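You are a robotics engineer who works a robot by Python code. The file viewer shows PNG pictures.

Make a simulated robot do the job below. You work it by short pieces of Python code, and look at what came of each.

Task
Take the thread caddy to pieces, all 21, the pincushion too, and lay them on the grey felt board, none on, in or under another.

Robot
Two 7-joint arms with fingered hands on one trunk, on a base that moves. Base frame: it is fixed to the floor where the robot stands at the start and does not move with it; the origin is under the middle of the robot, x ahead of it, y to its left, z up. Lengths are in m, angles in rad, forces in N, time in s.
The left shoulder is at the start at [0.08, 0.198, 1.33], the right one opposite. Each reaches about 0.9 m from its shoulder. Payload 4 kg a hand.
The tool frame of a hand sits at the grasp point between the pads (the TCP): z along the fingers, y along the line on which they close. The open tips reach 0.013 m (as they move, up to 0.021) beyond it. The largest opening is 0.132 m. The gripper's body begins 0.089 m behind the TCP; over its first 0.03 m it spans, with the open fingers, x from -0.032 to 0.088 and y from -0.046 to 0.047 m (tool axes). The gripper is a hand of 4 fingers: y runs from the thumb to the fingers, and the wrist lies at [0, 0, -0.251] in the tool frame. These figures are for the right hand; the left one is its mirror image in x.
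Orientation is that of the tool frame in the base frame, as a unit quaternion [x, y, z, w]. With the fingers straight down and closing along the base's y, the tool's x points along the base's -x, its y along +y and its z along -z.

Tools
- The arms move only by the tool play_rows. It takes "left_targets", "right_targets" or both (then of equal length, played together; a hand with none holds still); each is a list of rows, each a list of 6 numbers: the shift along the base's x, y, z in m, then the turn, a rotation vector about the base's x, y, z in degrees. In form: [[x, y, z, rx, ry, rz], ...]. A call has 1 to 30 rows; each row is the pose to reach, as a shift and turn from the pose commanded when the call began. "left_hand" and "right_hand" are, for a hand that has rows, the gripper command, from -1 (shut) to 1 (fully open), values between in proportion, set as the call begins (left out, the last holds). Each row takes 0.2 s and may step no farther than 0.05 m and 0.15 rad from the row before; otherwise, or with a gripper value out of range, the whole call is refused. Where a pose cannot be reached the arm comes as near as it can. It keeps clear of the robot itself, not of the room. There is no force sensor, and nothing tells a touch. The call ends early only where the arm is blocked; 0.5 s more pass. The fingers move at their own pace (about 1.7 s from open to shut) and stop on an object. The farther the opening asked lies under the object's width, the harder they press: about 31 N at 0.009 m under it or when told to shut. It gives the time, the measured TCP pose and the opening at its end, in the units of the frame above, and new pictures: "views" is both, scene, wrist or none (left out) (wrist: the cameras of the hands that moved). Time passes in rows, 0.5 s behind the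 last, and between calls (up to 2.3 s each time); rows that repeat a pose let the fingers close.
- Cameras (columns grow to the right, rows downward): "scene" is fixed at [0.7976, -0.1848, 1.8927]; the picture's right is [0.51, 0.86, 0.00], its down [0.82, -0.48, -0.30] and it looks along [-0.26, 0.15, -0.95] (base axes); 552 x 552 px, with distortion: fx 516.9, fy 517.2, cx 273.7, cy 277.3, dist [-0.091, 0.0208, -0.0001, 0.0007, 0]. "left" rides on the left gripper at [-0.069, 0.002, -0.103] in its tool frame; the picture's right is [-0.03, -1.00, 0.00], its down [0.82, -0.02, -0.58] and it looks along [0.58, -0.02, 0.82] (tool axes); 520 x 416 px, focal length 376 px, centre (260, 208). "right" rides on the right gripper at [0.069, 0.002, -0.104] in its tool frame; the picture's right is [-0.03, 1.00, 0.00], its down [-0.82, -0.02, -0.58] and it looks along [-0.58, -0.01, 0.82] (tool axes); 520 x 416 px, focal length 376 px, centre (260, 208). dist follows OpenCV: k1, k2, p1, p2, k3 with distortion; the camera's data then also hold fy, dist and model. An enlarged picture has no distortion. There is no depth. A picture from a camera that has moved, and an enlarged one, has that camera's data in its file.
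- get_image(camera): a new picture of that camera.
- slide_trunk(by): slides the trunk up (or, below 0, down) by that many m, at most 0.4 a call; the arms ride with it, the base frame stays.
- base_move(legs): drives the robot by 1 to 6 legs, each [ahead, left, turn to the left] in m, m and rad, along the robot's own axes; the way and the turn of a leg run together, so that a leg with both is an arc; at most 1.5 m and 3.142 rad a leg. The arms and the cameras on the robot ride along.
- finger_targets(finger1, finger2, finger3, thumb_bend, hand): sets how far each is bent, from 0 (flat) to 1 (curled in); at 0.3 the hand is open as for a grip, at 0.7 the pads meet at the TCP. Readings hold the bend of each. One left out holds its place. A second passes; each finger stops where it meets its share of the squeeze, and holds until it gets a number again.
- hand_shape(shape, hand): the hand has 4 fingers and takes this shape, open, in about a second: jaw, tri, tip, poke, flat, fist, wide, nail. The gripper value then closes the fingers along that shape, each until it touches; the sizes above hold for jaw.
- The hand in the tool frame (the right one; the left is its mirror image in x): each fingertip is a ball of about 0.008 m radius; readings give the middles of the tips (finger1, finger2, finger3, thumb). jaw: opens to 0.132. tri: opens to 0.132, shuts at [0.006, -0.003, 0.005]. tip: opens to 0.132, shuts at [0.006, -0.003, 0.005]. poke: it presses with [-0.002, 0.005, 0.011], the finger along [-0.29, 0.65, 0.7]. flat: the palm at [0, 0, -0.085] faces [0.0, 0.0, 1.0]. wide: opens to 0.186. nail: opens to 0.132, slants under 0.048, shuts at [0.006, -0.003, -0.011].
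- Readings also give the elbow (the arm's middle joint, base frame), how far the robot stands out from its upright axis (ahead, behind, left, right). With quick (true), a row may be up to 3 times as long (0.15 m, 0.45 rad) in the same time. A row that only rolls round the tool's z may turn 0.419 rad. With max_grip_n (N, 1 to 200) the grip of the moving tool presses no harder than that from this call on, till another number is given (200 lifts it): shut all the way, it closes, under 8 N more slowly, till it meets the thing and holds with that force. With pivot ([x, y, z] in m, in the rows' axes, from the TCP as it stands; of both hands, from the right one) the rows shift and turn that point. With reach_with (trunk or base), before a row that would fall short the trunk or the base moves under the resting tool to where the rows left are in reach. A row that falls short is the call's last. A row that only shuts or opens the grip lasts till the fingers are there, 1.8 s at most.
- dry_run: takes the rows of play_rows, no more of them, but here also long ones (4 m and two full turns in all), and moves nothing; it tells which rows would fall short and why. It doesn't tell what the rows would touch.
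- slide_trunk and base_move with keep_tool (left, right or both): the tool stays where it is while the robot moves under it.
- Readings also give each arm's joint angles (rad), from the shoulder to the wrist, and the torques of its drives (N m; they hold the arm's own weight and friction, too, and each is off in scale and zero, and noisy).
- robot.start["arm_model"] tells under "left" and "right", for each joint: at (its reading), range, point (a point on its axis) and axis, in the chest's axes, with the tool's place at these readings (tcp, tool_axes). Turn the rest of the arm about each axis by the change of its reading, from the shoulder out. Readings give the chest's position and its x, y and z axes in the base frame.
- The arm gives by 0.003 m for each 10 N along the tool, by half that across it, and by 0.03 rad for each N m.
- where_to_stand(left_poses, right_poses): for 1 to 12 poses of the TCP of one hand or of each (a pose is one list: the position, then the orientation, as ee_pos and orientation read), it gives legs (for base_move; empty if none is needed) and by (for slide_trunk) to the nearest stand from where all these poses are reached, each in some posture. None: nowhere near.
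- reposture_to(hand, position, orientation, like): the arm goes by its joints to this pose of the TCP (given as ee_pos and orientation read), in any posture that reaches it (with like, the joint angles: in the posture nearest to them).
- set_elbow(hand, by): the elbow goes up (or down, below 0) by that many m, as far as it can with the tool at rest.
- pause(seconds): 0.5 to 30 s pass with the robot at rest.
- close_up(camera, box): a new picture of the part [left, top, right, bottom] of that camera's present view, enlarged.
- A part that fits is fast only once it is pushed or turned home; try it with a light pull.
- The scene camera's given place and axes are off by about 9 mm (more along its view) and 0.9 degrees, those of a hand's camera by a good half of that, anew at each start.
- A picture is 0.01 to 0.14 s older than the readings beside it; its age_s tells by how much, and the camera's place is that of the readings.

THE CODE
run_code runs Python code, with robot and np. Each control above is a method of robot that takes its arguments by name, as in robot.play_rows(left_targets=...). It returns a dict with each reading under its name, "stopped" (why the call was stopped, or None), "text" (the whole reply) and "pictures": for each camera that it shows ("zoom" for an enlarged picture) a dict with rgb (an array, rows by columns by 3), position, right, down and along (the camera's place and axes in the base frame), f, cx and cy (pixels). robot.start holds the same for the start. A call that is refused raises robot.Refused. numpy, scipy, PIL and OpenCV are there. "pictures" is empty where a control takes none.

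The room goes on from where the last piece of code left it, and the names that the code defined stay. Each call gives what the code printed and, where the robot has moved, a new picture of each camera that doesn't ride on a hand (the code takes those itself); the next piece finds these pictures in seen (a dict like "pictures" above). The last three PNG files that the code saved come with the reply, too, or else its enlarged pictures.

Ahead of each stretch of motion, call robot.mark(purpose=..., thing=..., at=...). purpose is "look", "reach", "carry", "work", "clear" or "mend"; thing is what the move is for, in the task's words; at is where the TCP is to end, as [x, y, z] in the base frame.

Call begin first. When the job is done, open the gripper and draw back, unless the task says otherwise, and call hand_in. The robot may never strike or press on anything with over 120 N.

Request:
begin()

```text
The code runs in /workdir/runs/start0.
t: 0.0
left_ee_pos: [0.3471, 0.1725, 0.9872]
left_orientation: [0.0, 1.0, 0.001, -0.001]
left_width: 0.1318
left_shape: jaw
left_bend: [0.3, 0.3, 0.3, 0.3]
left_fingertips: [[-0.0178, 0.0739, 0.0054], [0.0187, 0.074, 0.0055], [0.0173, -0.0743, 0.005], [-0.0186, -0.0749, 0.0045]]
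left_joint angles: [-0.091, -1.047, 1.66, 1.438, 1.881, 2.824, -2.74]
left_joint torques: [0.2, 3.05, 10.43, 5.96, 0.02, -0.05, 0.06]
left_elbow: [0.0621, 0.2013, 1.1298]
right_ee_pos: [0.356, -0.1558, 0.9882]
right_orientation: [0.0, 1.0, 0.0, 0.0]
right_width: 0.132
right_shape: jaw
right_bend: [0.3, 0.3, 0.3, 0.3]
right_fingertips: [[0.0183, 0.0739, 0.0051], [-0.0184, 0.0736, 0.0048], [-0.0175, -0.074, 0.0049], [0.0177, -0.0734, 0.0046]]
right_joint angles: [-0.15, -0.99, 1.653, 1.396, 1.852, 2.855, 0.431]
right_joint torques: [0.15, 4.18, 10.94, 6.09, 0.07, 0.03, -0.05]
right_elbow: [0.0695, -0.2004, 1.1278]
trunk travel left (down, up): [-0.739, 0.101]
robot x, y, heading: [-0.0007, -0.0034, -0.002]
stands out: [0.442, 0.275, 0.275, 0.279]
chest position: [0.0006, 0.0005, 1.3302]
chest axes: [[1.0, 0.0, -0.0007], [0.0, 1.0, 0.0], [0.0007, 0.0, 1.0]]
at 0 s; pictures: scene
```

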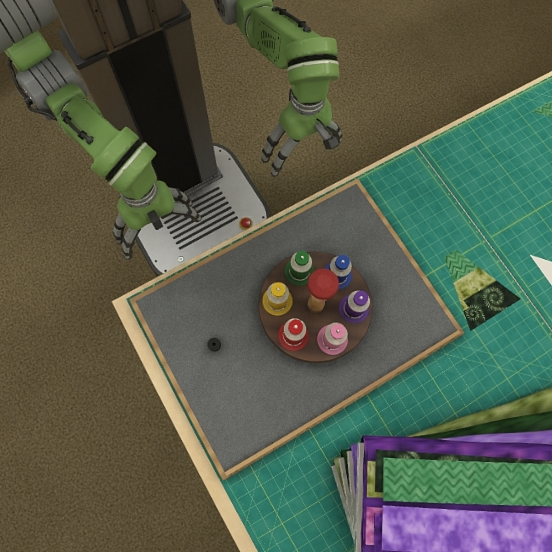

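```python
print(robot.start.keys())
print(robot.start['text'])
print(robot.start['arm_model'])
from PIL import Image
r=robot.close_up(camera='scene',box=[250,235,390,375])
z=r['pictures']['zoom']; print({k:v for k,v in z.items() if k!='rgb'}, z['rgb'].shape)
Image.fromarray(z['rgb']).save('a.png')
r2=robot.close_up(camera='scene',box=[168,298,260,390])
Image.fromarray(r2['pictures']['zoom']['rgb']).save('b.png')
r3=robot.close_up(camera='scene',box=[105,140,475,510])
Image.fromarray(r3['pictures']['zoom']['rgb']).save('c.png')
print(r3['text'])
```

```text
dict_keys(['stopped', 'text', 't', 'left_ee_pos', 'left_orientation', 'left_width', 'left_shape', 'left_bend', 'left_fingertips', 'left_joint angles', 'left_joint torques', 'left_elbow', 'right_ee_pos', 'right_orientation', 'right_width', 'right_shape', 'right_bend', 'right_fingertips', 'right_joint angles', 'right_joint torques', 'right_elbow', 'trunk travel left (down, up)', 'robot x, y, heading', 'stands out', 'chest position', 'chest axes', 'pictures', 'arm_model'])
t: 0.0
left_ee_pos: [0.3471, 0.1725, 0.9872]
left_orientation: [0.0, 1.0, 0.001, -0.001]
left_width: 0.1318
left_shape: jaw
left_bend: [0.3, 0.3, 0.3, 0.3]
left_fingertips: [[-0.0178, 0.0739, 0.0054], [0.0187, 0.074, 0.0055], [0.0173, -0.0743, 0.005], [-0.0186, -0.0749, 0.0045]]
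left_joint angles: [-0.091, -1.047, 1.66, 1.438, 1.881, 2.824, -2.74]
left_joint torques: [0.2, 3.05, 10.43, 5.96, 0.02, -0.05, 0.06]
left_elbow: [0.0621, 0.2013, 1.1298]
right_ee_pos: [0.356, -0.1558, 0.9882]
right_orientation: [0.0, 1.0, 0.0, 0.0]
right_width: 0.132
right_shape: jaw
right_bend: [0.3, 0.3, 0.3, 0.3]
right_fingertips: [[0.0183, 0.0739, 0.0051], [-0.0184, 0.0736, 0.0048], [-0.0175, -0.074, 0.0049], [0.0177, -0.0734, 0.0046]]
right_joint angles: [-0.15, -0.99, 1.653, 1.396, 1.852, 2.855, 0.431]
right_joint torques: [0.15, 4.18, 10.94, 6.09, 0.07, 0.03, -0.05]
right_elbow: [0.0695, -0.2004, 1.1278]
trunk travel left (down, up): [-0.739, 0.101]
robot x, y, heading: [-0.0007, -0.0034, -0.002]
stands out: [0.442, 0.275, 0.275, 0.279]
chest position: [0.0006, 0.0005, 1.3302]
chest axes: [[1.0, 0.0, -0.0007], [0.0, 1.0, 0.0], [0.0007, 0.0, 1.0]]
{'left': {'at': [-0.09128, -1.04667, 1.65998, 1.43885, 1.88059, 2.82464, -2.74069], 'range': [[-1.8675, 1.8675], [-1.15192, 2.16421], [-0.45379, 1.65806], [0.03491, 2.56563], [-2.86234, 2.86234], [-2.86234, 2.86234], [-3.00197, 3.00197]], 'point': [[0.0789, 0.1975, 0.1002], [0.079, 0.1975, 0.0002], [-0.0657, 0.2108, -0.0839], [0.06, 0.1993, -0.2004], [0.1628, 0.1899, -0.1871], [0.3458, 0.1731, -0.0909], [0.3459, 0.1731, -0.1609]], 'axis': [[-0.0007, 0.0, 1.0], [-0.0911, -0.9958, -0.0001], [-0.0911, -0.9958, -0.0001], [-0.0911, -0.9958, -0.0001], [-0.8823, 0.0807, -0.4636], [-0.798, 0.3381, 0.4988], [-0.0015, 0.0006, 1.0]], 'slides': [False, False, False, False, False, False, False], 'tcp': [0.3462, 0.173, -0.3422], 'tool_axes': [[-1.0, -0.0001, -0.0015], [-0.0001, 1.0, -0.0005], [0.0015, -0.0006, -1.0]]}, 'right': {'at': [-0.15062, -0.98925, 1.65213, 1.39626, 1.85145, 2.85518, 0.43145], 'range': [[-1.8675, 1.8675], [-1.15192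, 2.16421], [-0.45379, 1.65806], [0.03491, 2.56563], [-2.86234, 2.86234], [-2.86234, 2.86234], [-3.00197, 3.00197]], 'point': [[0.0789, -0.1976, 0.1002], [0.079, -0.1976, 0.0002], [-0.0596, -0.2186, -0.0922], [0.0707, -0.1988, -0.2023], [0.1726, -0.1834, -0.1882], [0.3537, -0.1559, -0.0907], [0.3538, -0.1559, -0.1607]], 'axis': [[0.0007, 0.0, -1.0], [0.1501, -0.9887, 0.0001], [0.1501, -0.9887, 0.0001], [0.1501, -0.9887, 0.0001], [0.8727, 0.1325, 0.4699], [0.7871, 0.3621, -0.4994], [0.0009, 0.0001, -1.0]], 'slides': [False, False, False, False, False, False, False], 'tcp': [0.3539, -0.1558, -0.342], 'tool_axes': [[-1.0, 0.0002, -0.0009], [0.0002, 1.0, 0.0001], [0.0009, 0.0001, -1.0]]}}
{'position': array([ 0.7976, -0.1848,  1.8927]), 'right': array([0.5079, 0.8614, 0.    ]), 'down': array([ 0.8209, -0.484 , -0.303 ]), 'along': array([-0.2611,  0.1539, -0.953 ]), 'f': 2024.7, 'cx': 93.1, 'cy': 166.5, 'age_s': 0.03} (552, 552, 3)
1.45 times; it has an f, cx and cy of its own
at 0 s; pictures: a.png, b.png, c.png
```

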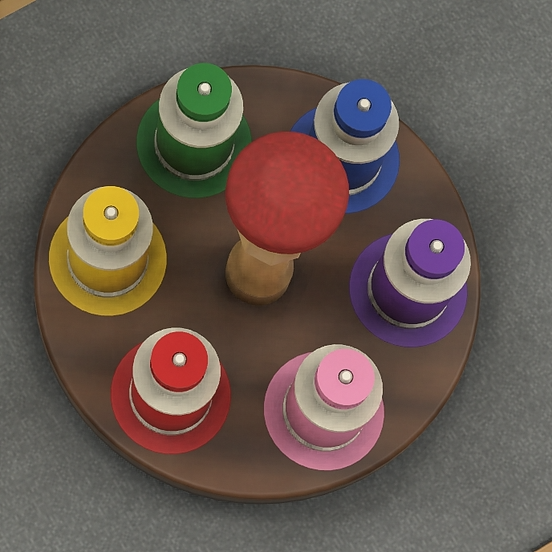

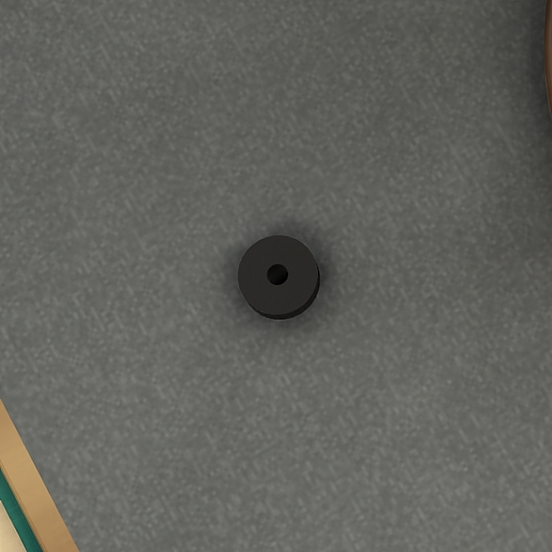

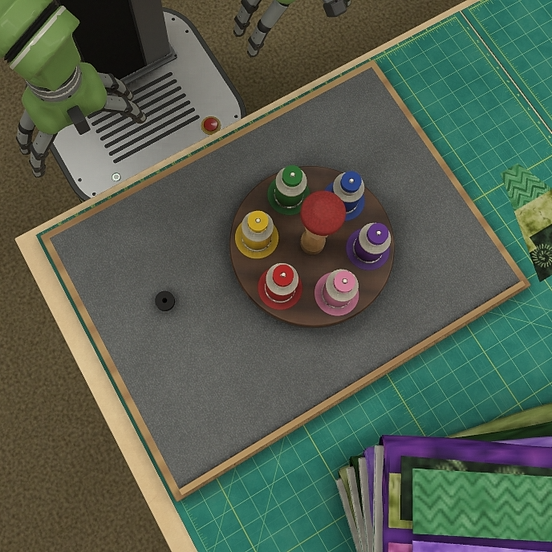

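```python
L0=robot.get_image(camera='left')['pictures']['left']
R0=robot.get_image(camera='right')['pictures']['right']
S0=robot.get_image(camera='scene')['pictures']['scene']
for p in (L0,R0,S0): print({k:v for k,v in p.items() if k!='rgb'})
Image.fromarray(L0['rgb']).resize((1040,832),Image.LANCZOS).save('a.png')
Image.fromarray(R0['rgb']).resize((1040,832),Image.LANCZOS).save('b.png')
r2=robot.close_up(camera='scene',box=[270,265,362,357])
Image.fromarray(r2['pictures']['zoom']['rgb']).resize((1104,1104),Image.LANCZOS).save('c.png')
```

```text
{'position': array([0.4179, 0.1756, 1.0906]), 'right': array([ 0.0246, -0.9997,  0.0027]), 'down': array([-0.8167, -0.0186,  0.5769]), 'along': array([-0.5767, -0.0164, -0.8168]), 'f': 376.2, 'cx': 260.0, 'cy': 208.0, 'age_s': 0.04}
{'position': array([ 0.2852, -0.1529,  1.0911]), 'right': array([ 2.670e-02,  9.997e-01, -2.000e-04]), 'down': array([ 0.817 , -0.0217,  0.5763]), 'along': array([ 0.5761, -0.0155, -0.8172]), 'f': 376.2, 'cx': 260.0, 'cy': 208.0, 'age_s': 0.033}
{'position': array([ 0.7976, -0.1848,  1.8927]), 'right': array([0.5079, 0.8614, 0.    ]), 'down': array([ 0.8209, -0.484 , -0.303 ]), 'along': array([-0.2611,  0.1539, -0.953 ]), 'f': 516.9, 'cx': 273.7, 'cy': 277.3, 'fy': 517.2, 'dist': array([-0.091 ,  0.0208, -0.0001,  0.0007,  0.    ]), 'model': 'radial', 'age_s': 0.03}
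at 0 s; pictures: a.png, b.png, c.png
```

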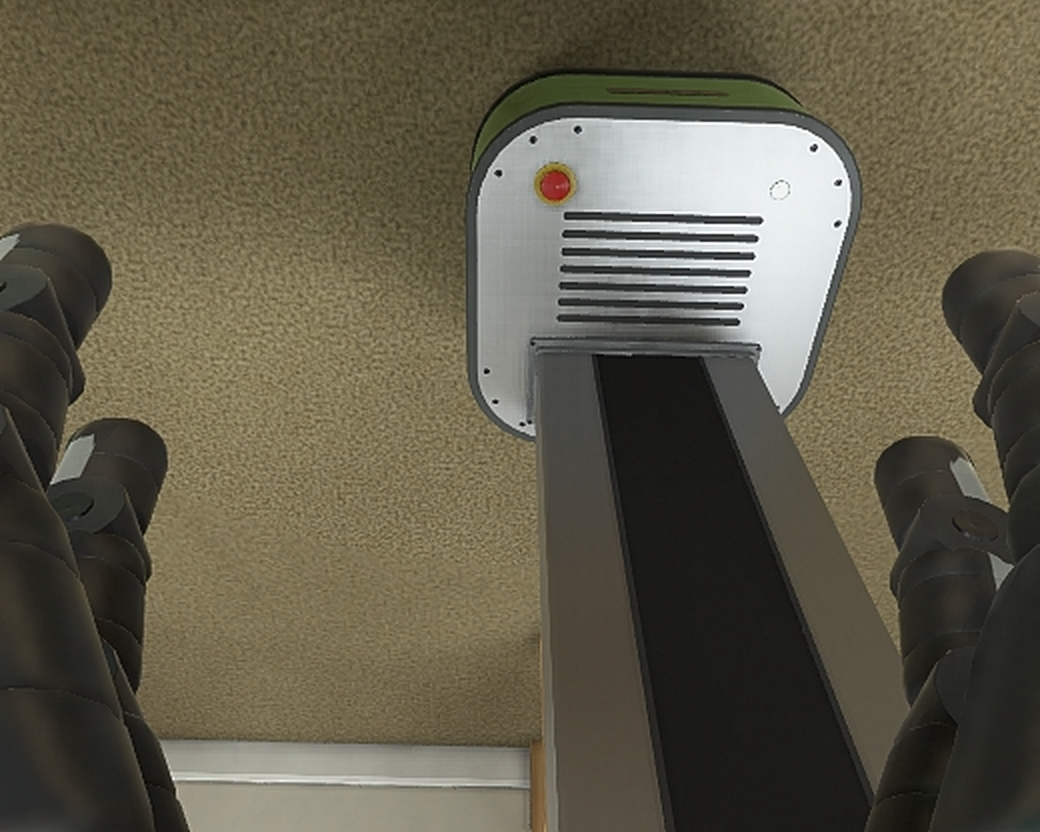

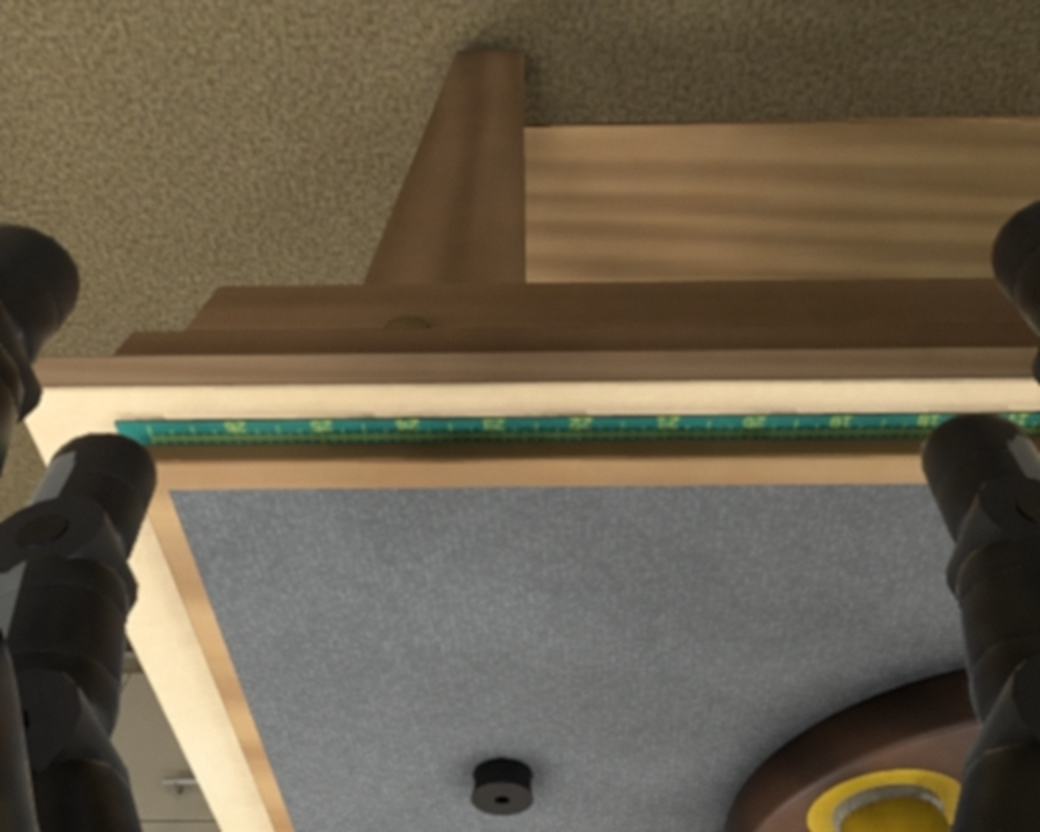

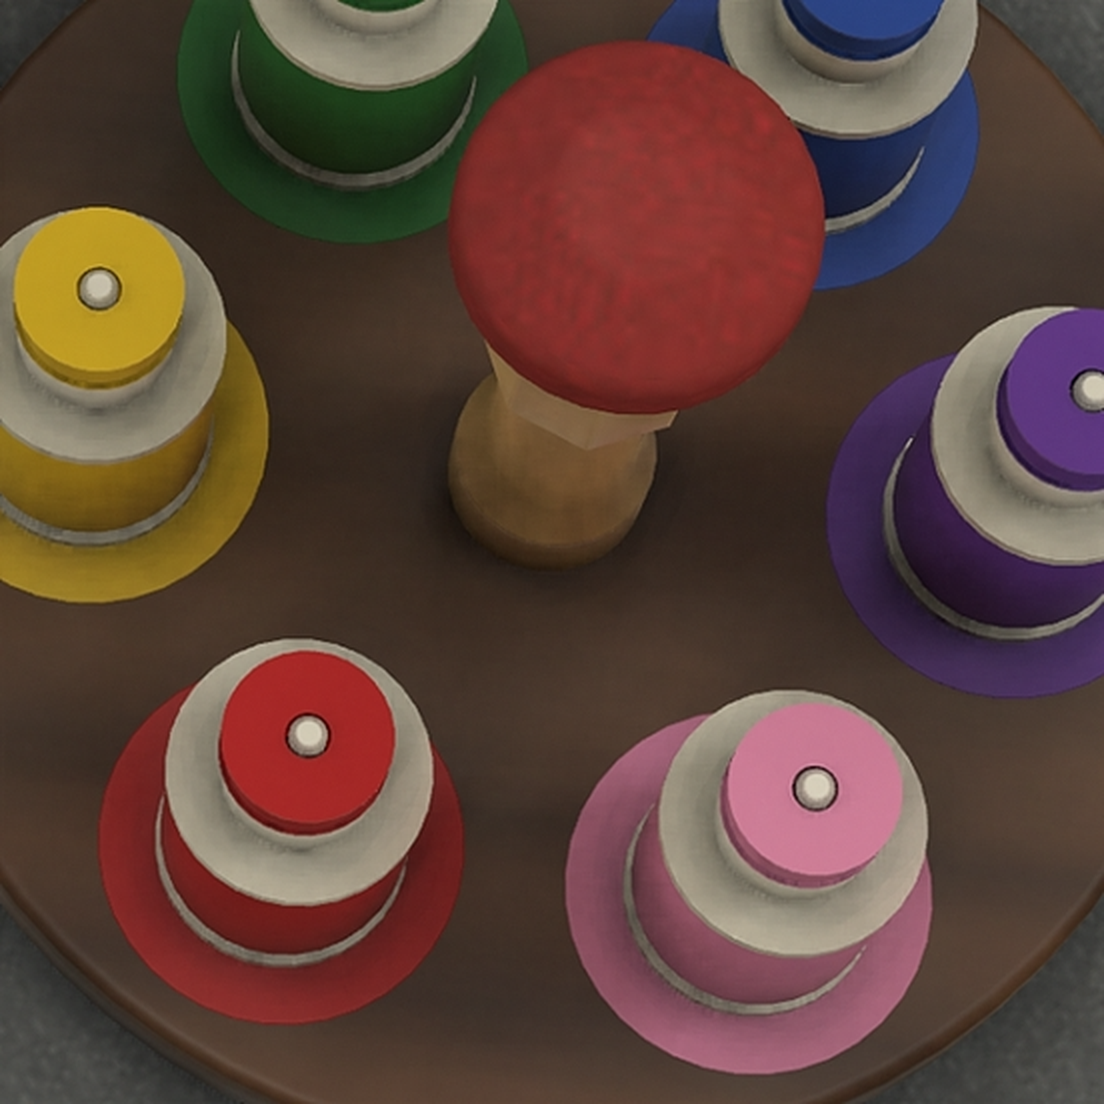

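```python
import cv2, pickle
from scipy.spatial.transform import Rotation as Rot
from scipy.optimize import least_squares
np.set_printoptions(precision=4,suppress=True,linewidth=160)
def ray(p,u,v):
    if 'dist' in p and p.get('dist') is not None:
        K=np.array([[p['f'],0,p['cx']],[0,p.get('fy',p['f']),p['cy']],[0,0,1.]])
        x,y=cv2.undistortPoints(np.array([[[u,v]]],float),K,np.array(p['dist'],float))[0,0]
    else:
        x=(u-p['cx'])/p['f']; y=(v-p['cy'])/p['f']
    d=np.array(p['along'])+x*np.array(p['right'])+y*np.array(p['down'])
    return np.array(p['position']),d/np.linalg.norm(d)
def onz(p,u,v,z):
    o,d=ray(p,u,v); return o+d*(z-o[2])/d[2]
def proj(p,X):
    X=np.asarray(X,float); q=X-np.array(p['position'])
    zz=q@np.array(p['along']); x=q@np.array(p['right'])/zz; y=q@np.array(p['down'])/zz
    if 'dist' in p and p.get('dist') is not None:
        k1,k2,p1,p2,k3=p['dist']; r2=x*x+y*y; s=1+k1*r2+k2*r2*r2
        x,y=x*s+2*p1*x*y+p2*(r2+2*x*x), y*s+p1*(r2+2*y*y)+2*p2*x*y
    return np.stack([p['cx']+p['f']*x,p['cy']+p.get('fy',p['f'])*y],-1)
def tri(*obs):
    A=np.zeros((3,3));b=np.zeros(3);rs=[ray(*o) for o in obs]
    for o,d in rs:
        M=np.eye(3)-np.outer(d,d);A+=M;b+=M@o
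    X=np.linalg.solve(A,b)
    return X,[float(np.linalg.norm(np.cross(X-o,d))) for o,d in rs]
def zoom(cam,box): return robot.close_up(camera=cam,box=[int(b) for b in box])['pictures']['zoom']
def save(p,name,s=1):
    im=Image.fromarray(p['rgb'] if isinstance(p,dict) else p)
    if s!=1: im=im.resize((int(im.width*s),int(im.height*s)),Image.LANCZOS)
    im.save(name)
Zc=zoom('scene',[250,235,390,375]); Zb=zoom('scene',[168,298,260,390]); Zw=zoom('scene',[105,140,475,510])
print('bobbin',tri((Zb,277.5,274.5),(R0,251,400)))
print('corner',tri((Zw,50,238),(R0,85,245.5)))
zt=tri((Zw,50,238),(R0,85,245.5))[0][2]
for uv in [(50,238),(372,68),(521,283),(182,489)]: print(onz(Zw,*uv,zt))
# inch marks
for z in (0.76,0.78,0.80,0.82,0.84):
    a=onz(R0,234/2,428/2,z);b=onz(R0,841/2,420/2,z);print(z,np.linalg.norm(a-b)/7)
Zr=zoom('right',[320,296,470,416]); save(Zr,'a.png',2)
Zr2=zoom('right',[207,346,294,416]); save(Zr2,'b.png',2)
Zp=zoom('scene',[296,260,350,320]); save(Zp,'c.png',2)
```

```text
bobbin (array([ 0.5909, -0.1808,  0.9299]), [0.012357199424140961, 0.012357199424140933])
corner (array([ 0.4367, -0.2777,  0.9106]), [0.009665180282708371, 0.00966518028270817])
[ 0.4321 -0.2865  0.9106]
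[0.4391 0.2313 0.9106]
[0.8067 0.2269 0.9106]
[ 0.8023 -0.2864  0.9106]
0.76 0.04704690334399281
0.78 0.04420504871735477
0.8 0.04136319409071672
0.82 0.038521339464078694
0.84 0.03567948483744064
at 0 s; pictures: a.png, b.png, c.png
```

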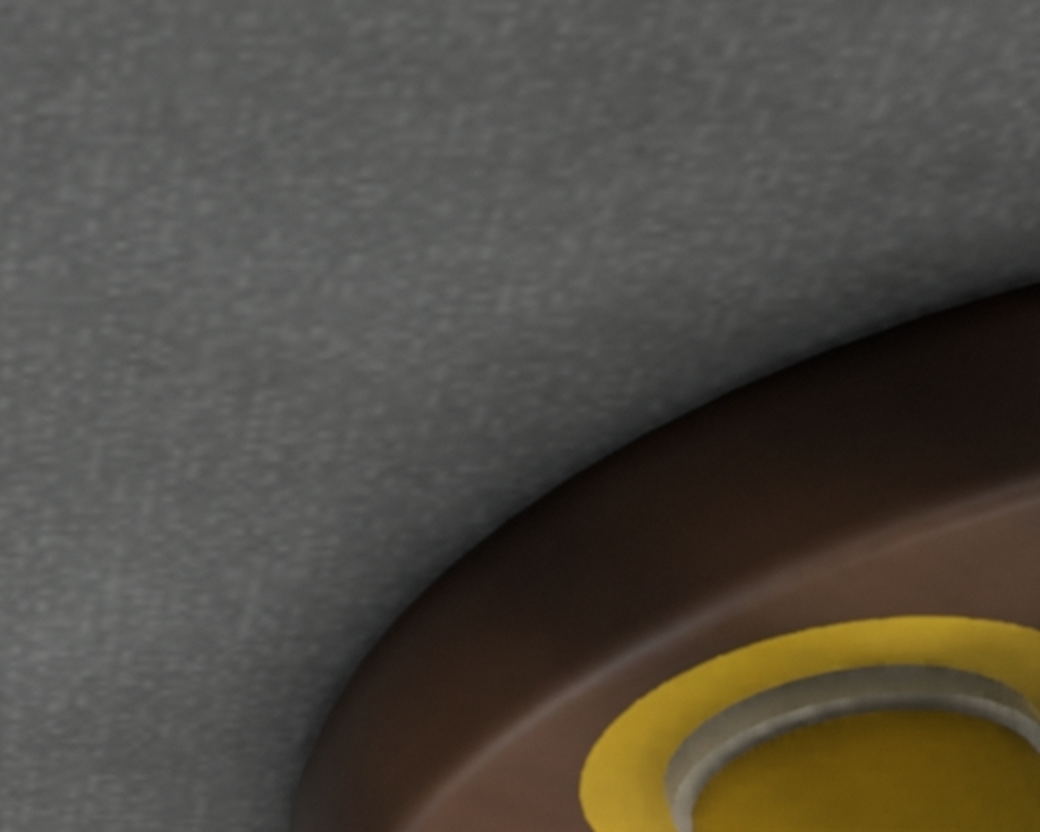

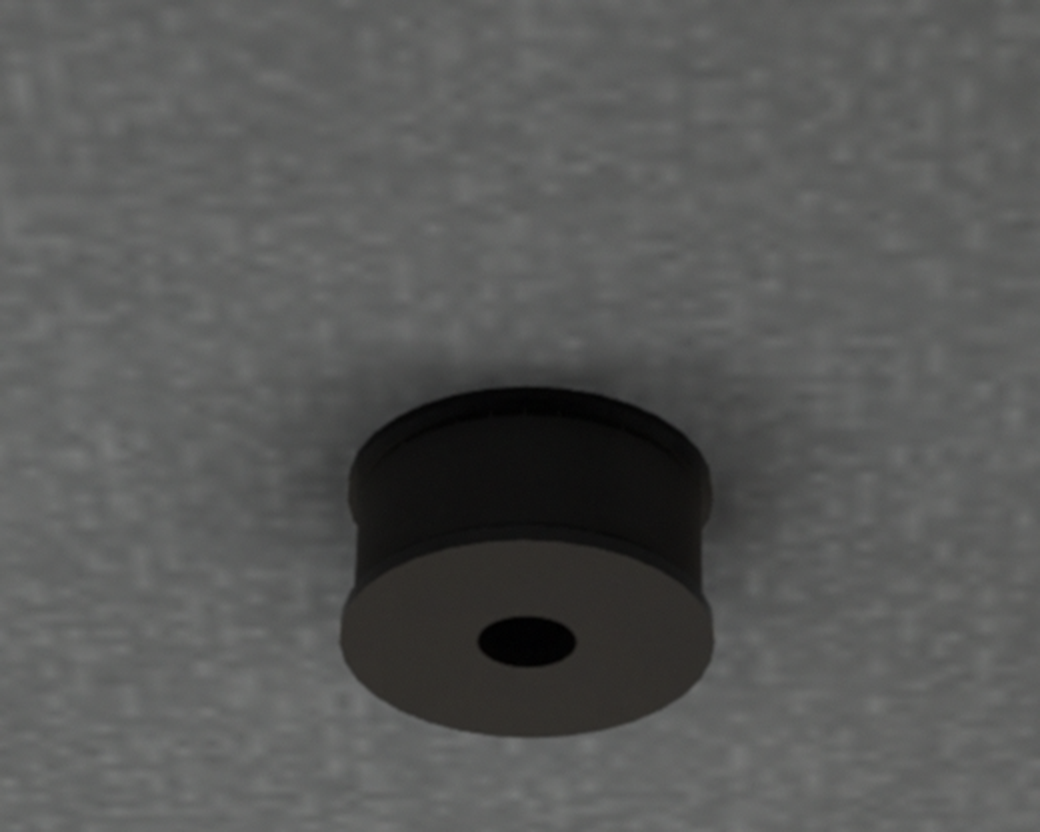

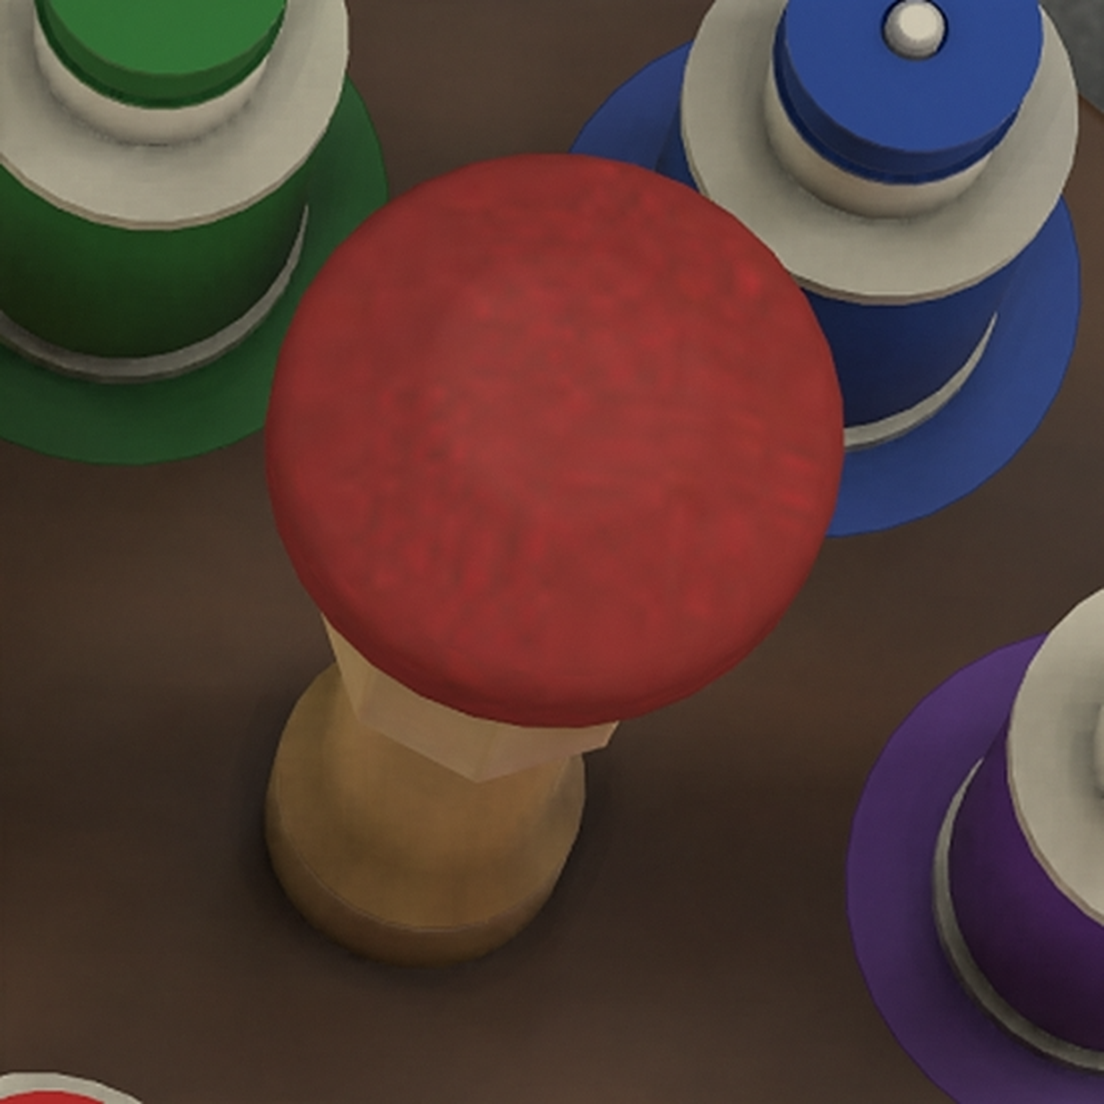

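```python
rings=dict(yellow=(107.5,257),red=(170.5,394),pink=(324,410),purple=(408.5,288),green=(195,141),blue=(344,156))
pins=dict(green=(204.5,88.5),blue=(363.5,104),yellow=(110.5,212),purple=(437,245.5),red=(179,359),pink=(345.5,376.5))
def height(p,uv,xy):
    o,d=ray(p,*uv); t=np.dot(np.array(xy)-o[:2],d[:2])/np.dot(d[:2],d[:2]); return (o+t*d)
zb=0.945
C=[]
for k in rings:
    X=onz(Zc,*rings[k],zb); C.append(X)
    print(k,X,height(Zc,pins[k],X[:2]))
c=np.mean(C,0); print(c,[np.linalg.norm(x-c) for x in C])
print('cushion',height(Zc,(288,191),c[:2]))
def size(px,X,p=Zc): return px*np.dot(np.array(X)-p['position'],p['along'])/p['f']
print('base',size(443,c),'ring',size(118,c),'spool',size(86,c+[0,0,.06]),'bobbin',size(56,c+[0,0,.085]),'cushion',size(122,c+[0,0,.14]),'post foot',size(68,c))
print('black bobbin', size(372/2,[0.59,-0.17,0.93],Zr2))
Za=zoom('scene',[100,170,210,280]); save(Za,'a.png',2)
Zd=zoom('scene',[250,90,350,190]); save(Zd,'b.png',2)
help(robot)
```

```text
yellow [ 0.5811 -0.0491  0.945 ] [ 0.5815 -0.0484  1.0225]
red [ 0.6541 -0.0576  0.945 ] [ 0.6547 -0.057   1.0239]
pink [0.6976 0.0009 0.945 ] [0.6983 0.0013 1.0246]
purple [0.6681 0.068  0.945 ] [0.669  0.0685 1.0241]
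green [0.5521 0.0182 0.945 ] [0.5525 0.0188 1.0215]
blue [0.596  0.0773 0.945 ] [0.5958 0.0772 1.0217]
[0.6248 0.0096 0.945 ] [np.float64(0.07321231376536036), np.float64(0.07335658646128591), np.float64(0.07324493525302969), np.float64(0.07264371395957848), np.float64(0.07322454329632745), np.float64(0.07359048699711077)]
cushion [0.6262 0.0109 1.0822]
base 0.21402620800082886 ring 0.05700923824852777 spool 0.03912036084288822 bobbin 0.024814761518050697 cushion 0.0509024205769714 post foot 0.032852781363558375
black bobbin 0.02558581637217624
Help on Robot in module __main__ object:

class Robot(builtins.object)
 |  Methods defined here:
 |
 |  __getattr__(self, name)
 |
 |  __init__(self)
 |      Initialize self.  See help(type(self)) for accurate signature.
 |
 |  ----------------------------------------------------------------------
 |  Data descriptors defined here:
 |
 |  __dict__
 |      dictionary for instance variables
 |
 |  __weakref__
 |      list of weak references to the object
 |
 |  ----------------------------------------------------------------------
 |  Data and other attributes defined here:
 |
 |  Refused = <class '__main__.Refused'>
at 0 s; pictures: a.png, b.png
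```

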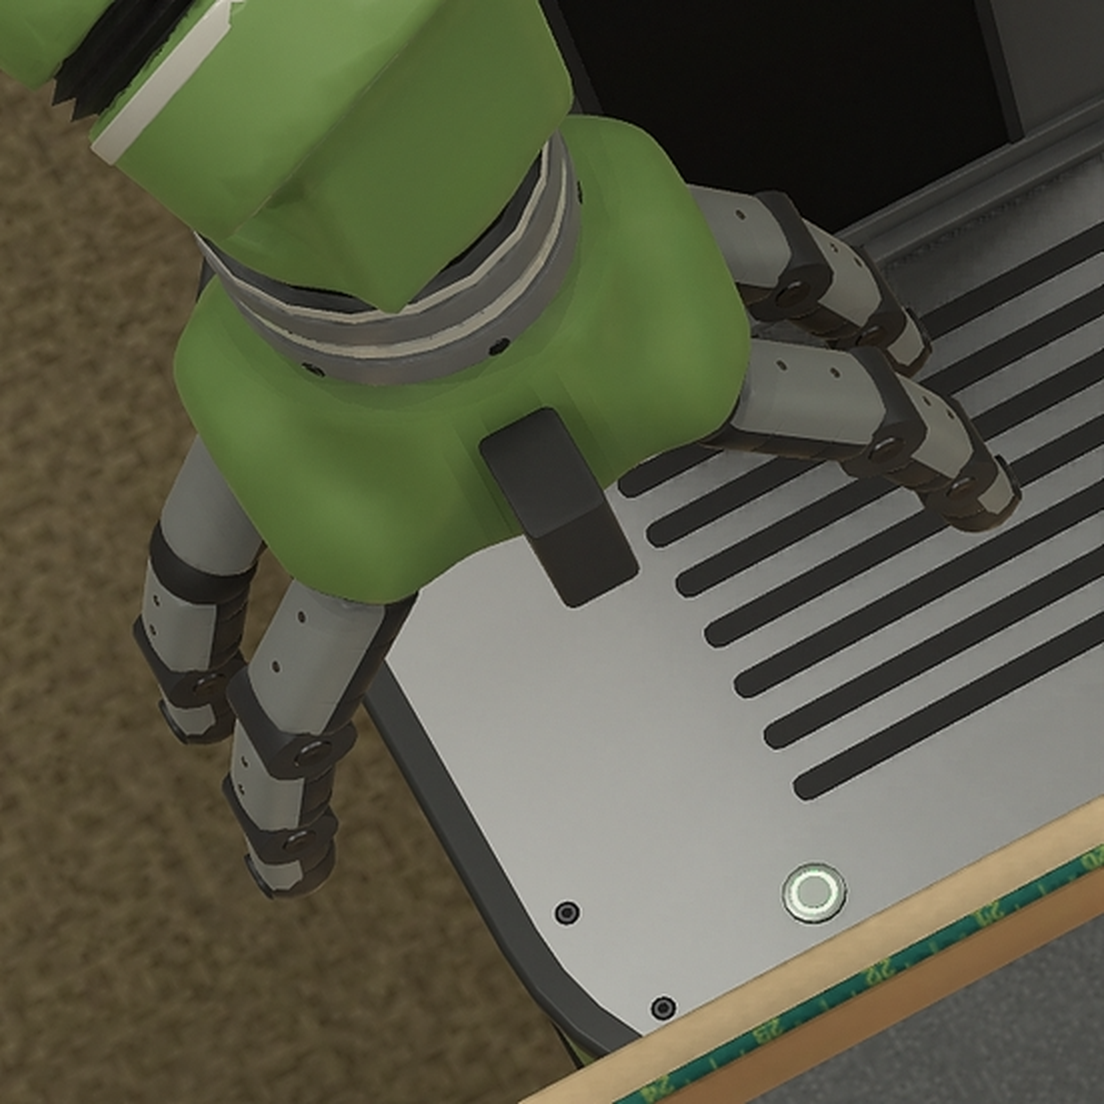

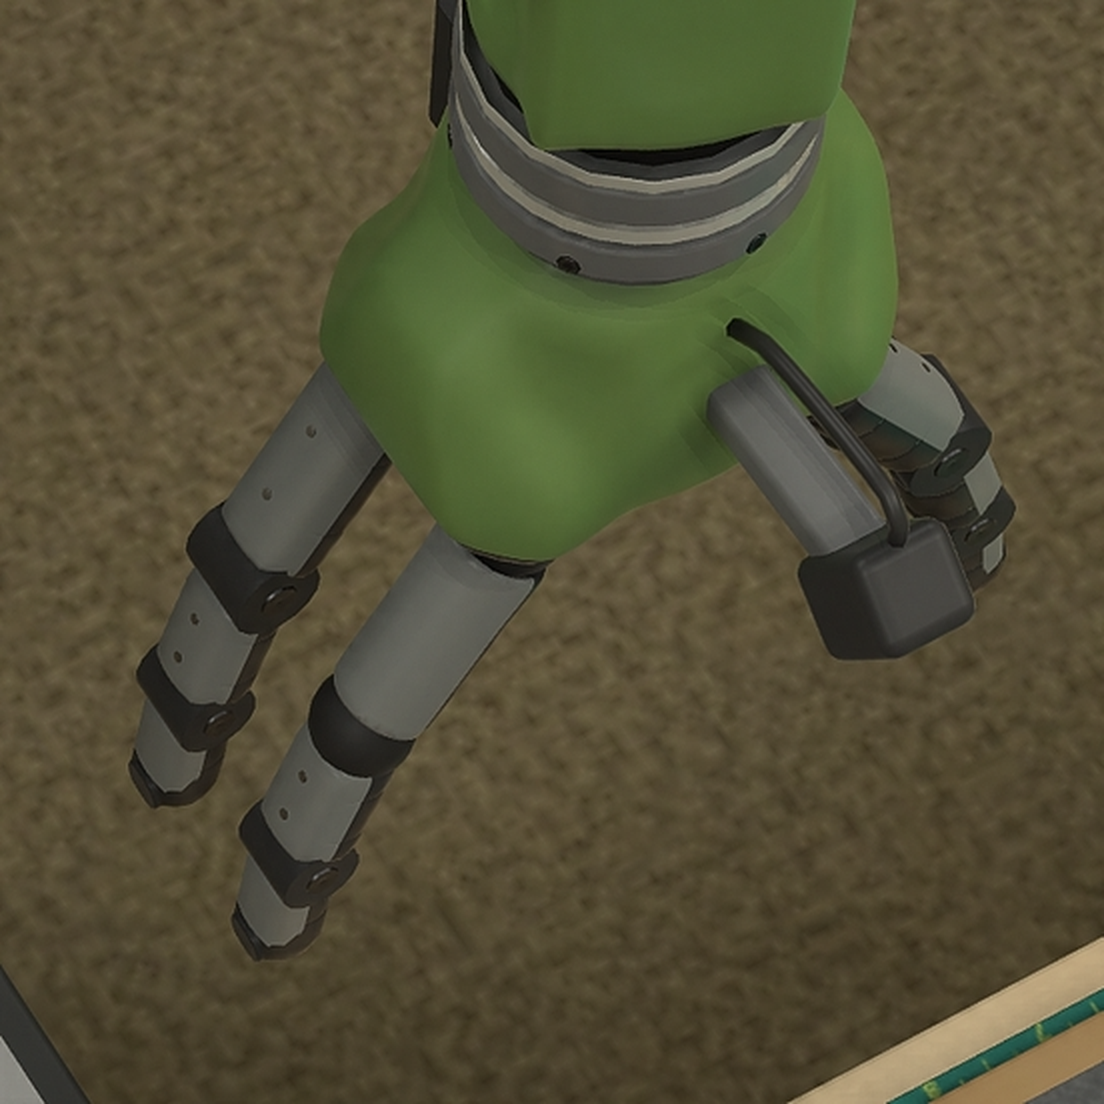

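```python
st=robot.start
def tips_world(r,h):
    R=Rot.from_quat(r[h+'_orientation']); return np.array(r[h+'_ee_pos'])+R.apply(np.array(r[h+'_fingertips']))
print(proj(Za,tips_world(st,'right'))*2); print(proj(Zd,tips_world(st,'left'))*2)
print(proj(R0,tips_world(st,'right'))*2); print(proj(L0,tips_world(st,'left'))*2)
# base front
print('base front',tri((L0,554/2,184/2),(S0,246,223)))
zz=tri((L0,554/2,184/2),(S0,246,223))[0][2]
print(onz(L0,660/2,105/2,zz-0.02),onz(L0,660/2,75/2,0.05))
print('table edge',onz(R0,260,383/2,0.911), 'shelf',onz(R0,400,122/2,0.2),'leg',onz(R0,245,25,0))
qd=[0,1,0,0]; qL=[1,0,0,0]
Rp=[[0.70,0.02,1.0]+qd,[0.625,0.02,1.16]+qd,[0.76,-0.23,0.93]+qd,[0.48,-0.23,0.93]+qd,[0.48,-0.0,0.93]+qd,[0.70,0.02,1.10]+qd,[0.67,0.09,1.1]+qd]
Lp=[[0.70,0.02,1.0]+qL,[0.625,0.02,1.16]+qL,[0.76,0.2,0.93]+qL,[0.48,0.2,0.93]+qL,[0.48,0.0,0.93]+qL,[0.70,0.02,1.10]+qL]
print(robot.where_to_stand(left_poses=Lp,right_poses=Rp)['text'])
p0=np.array(st['right_ee_pos'])
for p in Rp:
    print(p[:3],robot.dry_run(right_targets=[list(np.array(p[:3])-p0)+[0,0,0]])['text'])
```

```text
[[ 996.8653  304.9641]
 [1083.4467  451.4826]
 [ 401.6508  806.82  ]
 [ 323.9501  657.6531]]
[[1072.6246  514.3555]
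 [ 967.8939  369.8532]
 [ 297.9862  725.2629]
 [ 394.8757  874.0201]]
[[984.0052 282.1306]
 [917.5777 466.4559]
 [120.0726 478.7271]
 [ 49.2862 309.6156]]
[[  59.1681  284.0585]
 [ 123.5008  464.9895]
 [ 920.5173  473.7321]
 [1000.2797  301.1628]]
base front (array([0.0992, 0.1188, 0.1468]), [0.011478436017937023, 0.011478436017936971])
[ 0.2036 -0.0023  0.1268] [ 0.2229 -0.0117  0.05  ]
table edge [ 0.4007 -0.156   0.911 ] shelf [0.5133 0.1591 0.2   ] leg [ 0.4618 -0.1974  0.    ]
legs: None
by: None
[0.7, 0.02, 1.0] right hand would fall short: row 1 (row 1: the arm is stretched; short by 0.013 m and 0.0 rad; no clear posture reaches the last pose from here; it does with the base 0.1 m ahead and 0.0 to the left; it does with the tool turned by [0.0, -0.262, 0.0] rad about the base axes; with reach_with the robot looks for a place from which the rows are in reach)
right fingertips at the last pose, as now bent (base frame): [[0.681, 0.094, 0.994], [0.717, 0.094, 0.994], [0.717, -0.054, 0.994], [0.681, -0.054, 0.994]]
[0.625, 0.02, 1.16] right hand would fall short: row 1 (row 1: joint 3, 6 at its end (1 is at the shoulder); short by 0.354 m and 0.0 rad; another posture of the arm reaches the last pose; with reach_with the robot looks for a place from which the rows are in reach)
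right fingertips at the last pose, as now bent (base frame): [[0.606, 0.094, 1.154], [0.642, 0.094, 1.154], [0.642, -0.054, 1.154], [0.606, -0.054, 1.154]]
[0.76, -0.23, 0.93] right hand would fall short: row 1 (row 1: the arm is stretched; short by 0.051 m and 0.0 rad; no clear posture reaches the last pose from here; it does with the base 0.1 m ahead and 0.0 to the left; it does with the tool turned by [0.0, -0.524, 0.0] rad about the base axes; with reach_with the robot looks for a place from which the rows are in reach)
right fingertips at the last pose, as now bent (base frame): [[0.741, -0.156, 0.924], [0.777, -0.156, 0.924], [0.777, -0.304, 0.924], [0.741, -0.304, 0.924]]
[0.48, -0.23, 0.93] every row is in reach
right fingertips at the last pose, as now bent (base frame): [[0.461, -0.156, 0.924], [0.497, -0.156, 0.924], [0.497, -0.304, 0.924], [0.461, -0.304, 0.924]]
[0.48, -0.0, 0.93] every row is in reach
right fingertips at the last pose, as now bent (base frame): [[0.461, 0.074, 0.924], [0.497, 0.074, 0.924], [0.497, -0.074, 0.924], [0.461, -0.074, 0.924]]
[0.7, 0.02, 1.1] right hand would fall short: row 1 (row 1: joint 3, 6 at its end (1 is at the shoulder); short by 0.389 m and 0.0 rad; no clear posture reaches the last pose from here; it does with the base 0.1 m ahead and 0.0 to the left; it does with the tool turned by [0.192, -0.192, 0.0] rad about the base axes; with reach_with the robot looks for a place from which the rows are in reach)
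right fingertips at the last pose, as now bent (base frame): [[0.681, 0.094, 1.094], [0.717, 0.094, 1.094], [0.717, -0.054, 1.094], [0.681, -0.054, 1.094]]
[0.67, 0.09, 1.1] right hand would fall short: row 1 (row 1: joint 3, 6 at its end (1 is at the shoulder); short by 0.4 m and 0.0 rad; no clear posture reaches the last pose from here; it does with the base 0.1 m ahead and 0.0 to the left; it does with the tool turned by [0.192, -0.192, 0.0] rad about the base axes; with reach_with the robot looks for a place from which the rows are in reach)
right fingertips at the last pose, as now bent (base frame): [[0.651, 0.164, 1.094], [0.687, 0.164, 1.094], [0.687, 0.016, 1.094], [0.651, 0.016, 1.094]]
at 0 s; pictures: scene
```

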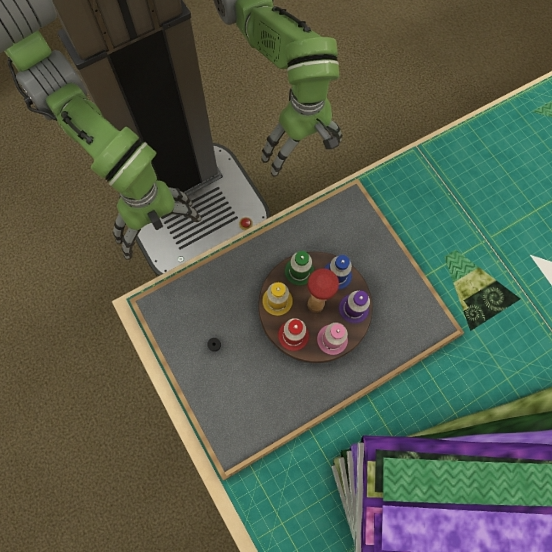

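```python
AM=st['arm_model']
def fk(h,q,pts=False):
    m=AM[h]; R=np.eye(3); t=np.zeros(3); P=[]
    for i in range(7):
        a=np.array(m['axis'][i]); a/=np.linalg.norm(a); p=np.array(m['point'][i])
        P.append(R@p+t)
        Ri=Rot.from_rotvec(a*(q[i]-m['at'][i])).as_matrix()
        t=R@(p-Ri@p)+t; R=R@Ri
    pos=R@np.array(m['tcp'])+t; Rt=R@np.array(m['tool_axes']).T
    return (pos,Rt,P) if pts else (pos,Rt)
def ik(h,pos,Rt,q0,w=1e-3):
    rg=np.array(AM[h]['range']); lo=rg[:,0]+0.01; hi=rg[:,1]-0.01
    q0=np.clip(q0,lo+1e-4,hi-1e-4)
    def f(q):
        p,R=fk(h,q); return np.r_[p-pos,0.3*Rot.from_matrix(R@Rt.T).as_rotvec(),w*(q-q0)]
    s=least_squares(f,q0,bounds=(lo,hi),max_nfev=60); e=f(s.x)
    return s.x,np.linalg.norm(e[:3]),np.linalg.norm(e[3:6])/0.3
Rd=Rot.from_quat(qd).as_matrix()
q0=np.array(AM['right']['at'])
import time; t0=time.time()
for dz in (-0.12,-0.17,-0.22,-0.27,-0.32,-0.37,-0.42,-0.5):
    s=''
    for r in (0.25,0.3,0.35,0.4,0.45,0.5,0.55,0.6,0.63):
        q,e,er=ik('right',np.array([0.079+r,-0.1976,dz]),Rd,q0)
        s+=(' %4.2f/%5.2f'%(q[5],q[1]) if e<0.001 and er<0.005 else '     --    ')
    print(dz,s)
print(time.time()-t0)
```

```text
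-0.12      --         --         --         --         --         --         --     2.85/ 1.24 2.58/ 1.60
-0.17      --         --         --         --         --         --     2.85/ 0.77 2.83/ 1.09 2.55/ 1.38
-0.22      --         --         --         --         --     2.85/ 0.36 2.85/ 0.64 2.69/ 0.98 2.45/ 1.24
-0.27      --         --         --         --     2.85/-0.02 2.85/ 0.27 2.78/ 0.57 2.53/ 0.90 2.31/ 1.16
-0.32      --         --         --     2.85/-0.35 2.83/-0.05 2.75/ 0.23 2.59/ 0.52 2.36/ 0.84 2.15/ 1.12
-0.37  2.75/-1.04 2.74/-0.83 2.74/-0.58 2.72/-0.32 2.66/-0.05 2.55/ 0.21 2.40/ 0.49 2.18/ 0.82 1.96/ 1.16
-0.42  2.53/-0.94 2.55/-0.75 2.54/-0.53 2.51/-0.30 2.44/-0.05 2.34/ 0.20 2.20/ 0.48 1.99/ 0.85     --    
-0.5  2.15/-0.88 2.18/-0.69 2.19/-0.49 2.17/-0.27 2.12/-0.03 2.03/ 0.23 1.89/ 0.54     --         --    
4.503093004226685
at 0 s; pictures: none, as the robot has not moved
```

```python
robot.mark(purpose='reach',thing='pincushion',at=[0.625,0.02,1.07])
r=robot.slide_trunk(by=0.10); print(r['text'])
r=robot.base_move(legs=[[0.085,0.02,0.0]]); print(r['text'])
last=r
R1=robot.get_image(camera='right')['pictures']['right']; L1=robot.get_image(camera='left')['pictures']['left']
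for p in (R1,L1): print({k:v for k,v in p.items() if k!='rgb'})
save(R1,'a.png',2); save(L1,'b.png',2)
```

```text
t: 1.7
left_ee_pos: [0.3467, 0.1734, 1.0875]
left_orientation: [0.0, 1.0, 0.001, -0.001]
left_width: 0.1318
left_shape: jaw
left_bend: [0.3, 0.3, 0.3, 0.3]
left_fingertips: [[-0.0178, 0.0739, 0.0054], [0.0187, 0.074, 0.0055], [0.0173, -0.0743, 0.005], [-0.0186, -0.0749, 0.0045]]
left_joint angles: [-0.091, -1.058, 1.677, 1.431, 1.883, 2.822, -2.738]
left_joint torques: [-0.14, 2.6, 10.88, 5.75, -0.05, 0.09, 0.01]
left_elbow: [0.0587, 0.1946, 1.2268]
right_ee_pos: [0.3558, -0.1548, 1.0876]
right_orientation: [0.0, 1.0, 0.0, -0.001]
right_width: 0.132
right_shape: jaw
right_bend: [0.3, 0.3, 0.3, 0.3]
right_fingertips: [[0.0183, 0.0739, 0.0051], [-0.0184, 0.0736, 0.0048], [-0.0175, -0.074, 0.0049], [0.0177, -0.0734, 0.0046]]
right_joint angles: [-0.152, -0.997, 1.669, 1.386, 1.855, 2.852, 0.436]
right_joint torques: [0.86, 3.59, 11.03, 5.5, -0.05, 0.1, -0.14]
right_elbow: [0.0709, -0.1979, 1.2279]
trunk travel left (down, up): [-0.839, 0.001]
robot x, y, heading: [-0.0007, -0.0034, -0.002]
stands out: [0.442, 0.275, 0.275, 0.279]
chest position: [0.0008, -0.0001, 1.4275]
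chest axes: [[1.0, 0.0, -0.0007], [0.0, 1.0, 0.0], [0.0007, 0.0, 1.0]]
t: 3.4
left_ee_pos: [0.4377, 0.194, 1.0859]
left_orientation: [0.001, 1.0, 0.0, -0.002]
left_width: 0.1318
left_shape: jaw
left_bend: [0.3, 0.3, 0.3, 0.3]
left_fingertips: [[-0.0178, 0.0739, 0.0054], [0.0187, 0.074, 0.0055], [0.0173, -0.0743, 0.005], [-0.0186, -0.0749, 0.0045]]
left_joint angles: [-0.091, -1.058, 1.681, 1.429, 1.881, 2.824, -2.742]
left_joint torques: [0.14, 2.15, 10.89, 5.91, 0.03, 0.06, 0.0]
left_elbow: [0.1438, 0.2198, 1.2286]
right_ee_pos: [0.4447, -0.1345, 1.0849]
right_orientation: [0.0, 1.0, -0.001, -0.003]
right_width: 0.132
right_shape: jaw
right_bend: [0.3, 0.3, 0.3, 0.3]
right_fingertips: [[0.0183, 0.0739, 0.0051], [-0.0184, 0.0736, 0.0048], [-0.0175, -0.074, 0.0049], [0.0177, -0.0734, 0.0046]]
right_joint angles: [-0.15, -1.0, 1.674, 1.384, 1.854, 2.854, 0.433]
right_joint torques: [0.18, 2.96, 11.19, 6.48, -0.02, 0.1, -0.14]
right_elbow: [0.1581, -0.1818, 1.2281]
trunk travel left (down, up): [-0.837, 0.003]
robot x, y, heading: [0.0841, 0.0193, 0.003]
stands out: [0.447, 0.275, 0.275, 0.278]
chest position: [0.0921, 0.0213, 1.4273]
chest axes: [[1.0, 0.0, -0.0048], [0.0, 1.0, -0.0009], [0.0048, 0.0009, 1.0]]
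{'position': array([ 0.3752, -0.1338,  1.1885]), 'right': array([0.0248, 0.9997, 0.0011]), 'down': array([ 0.8198, -0.021 ,  0.5724]), 'along': array([ 0.5722, -0.0133, -0.82  ]), 'f': 376.2, 'cx': 260.0, 'cy': 208.0, 'age_s': 0.038}
{'position': array([0.5075, 0.1968, 1.1892]), 'right': array([ 0.0264, -0.9997,  0.0036]), 'down': array([-0.8127, -0.0194,  0.5823]), 'along': array([-0.582 , -0.0183, -0.8129]), 'f': 376.2, 'cx': 260.0, 'cy': 208.0, 'age_s': 0.045}
at 3 s; pictures: scene, a.png, b.png
```

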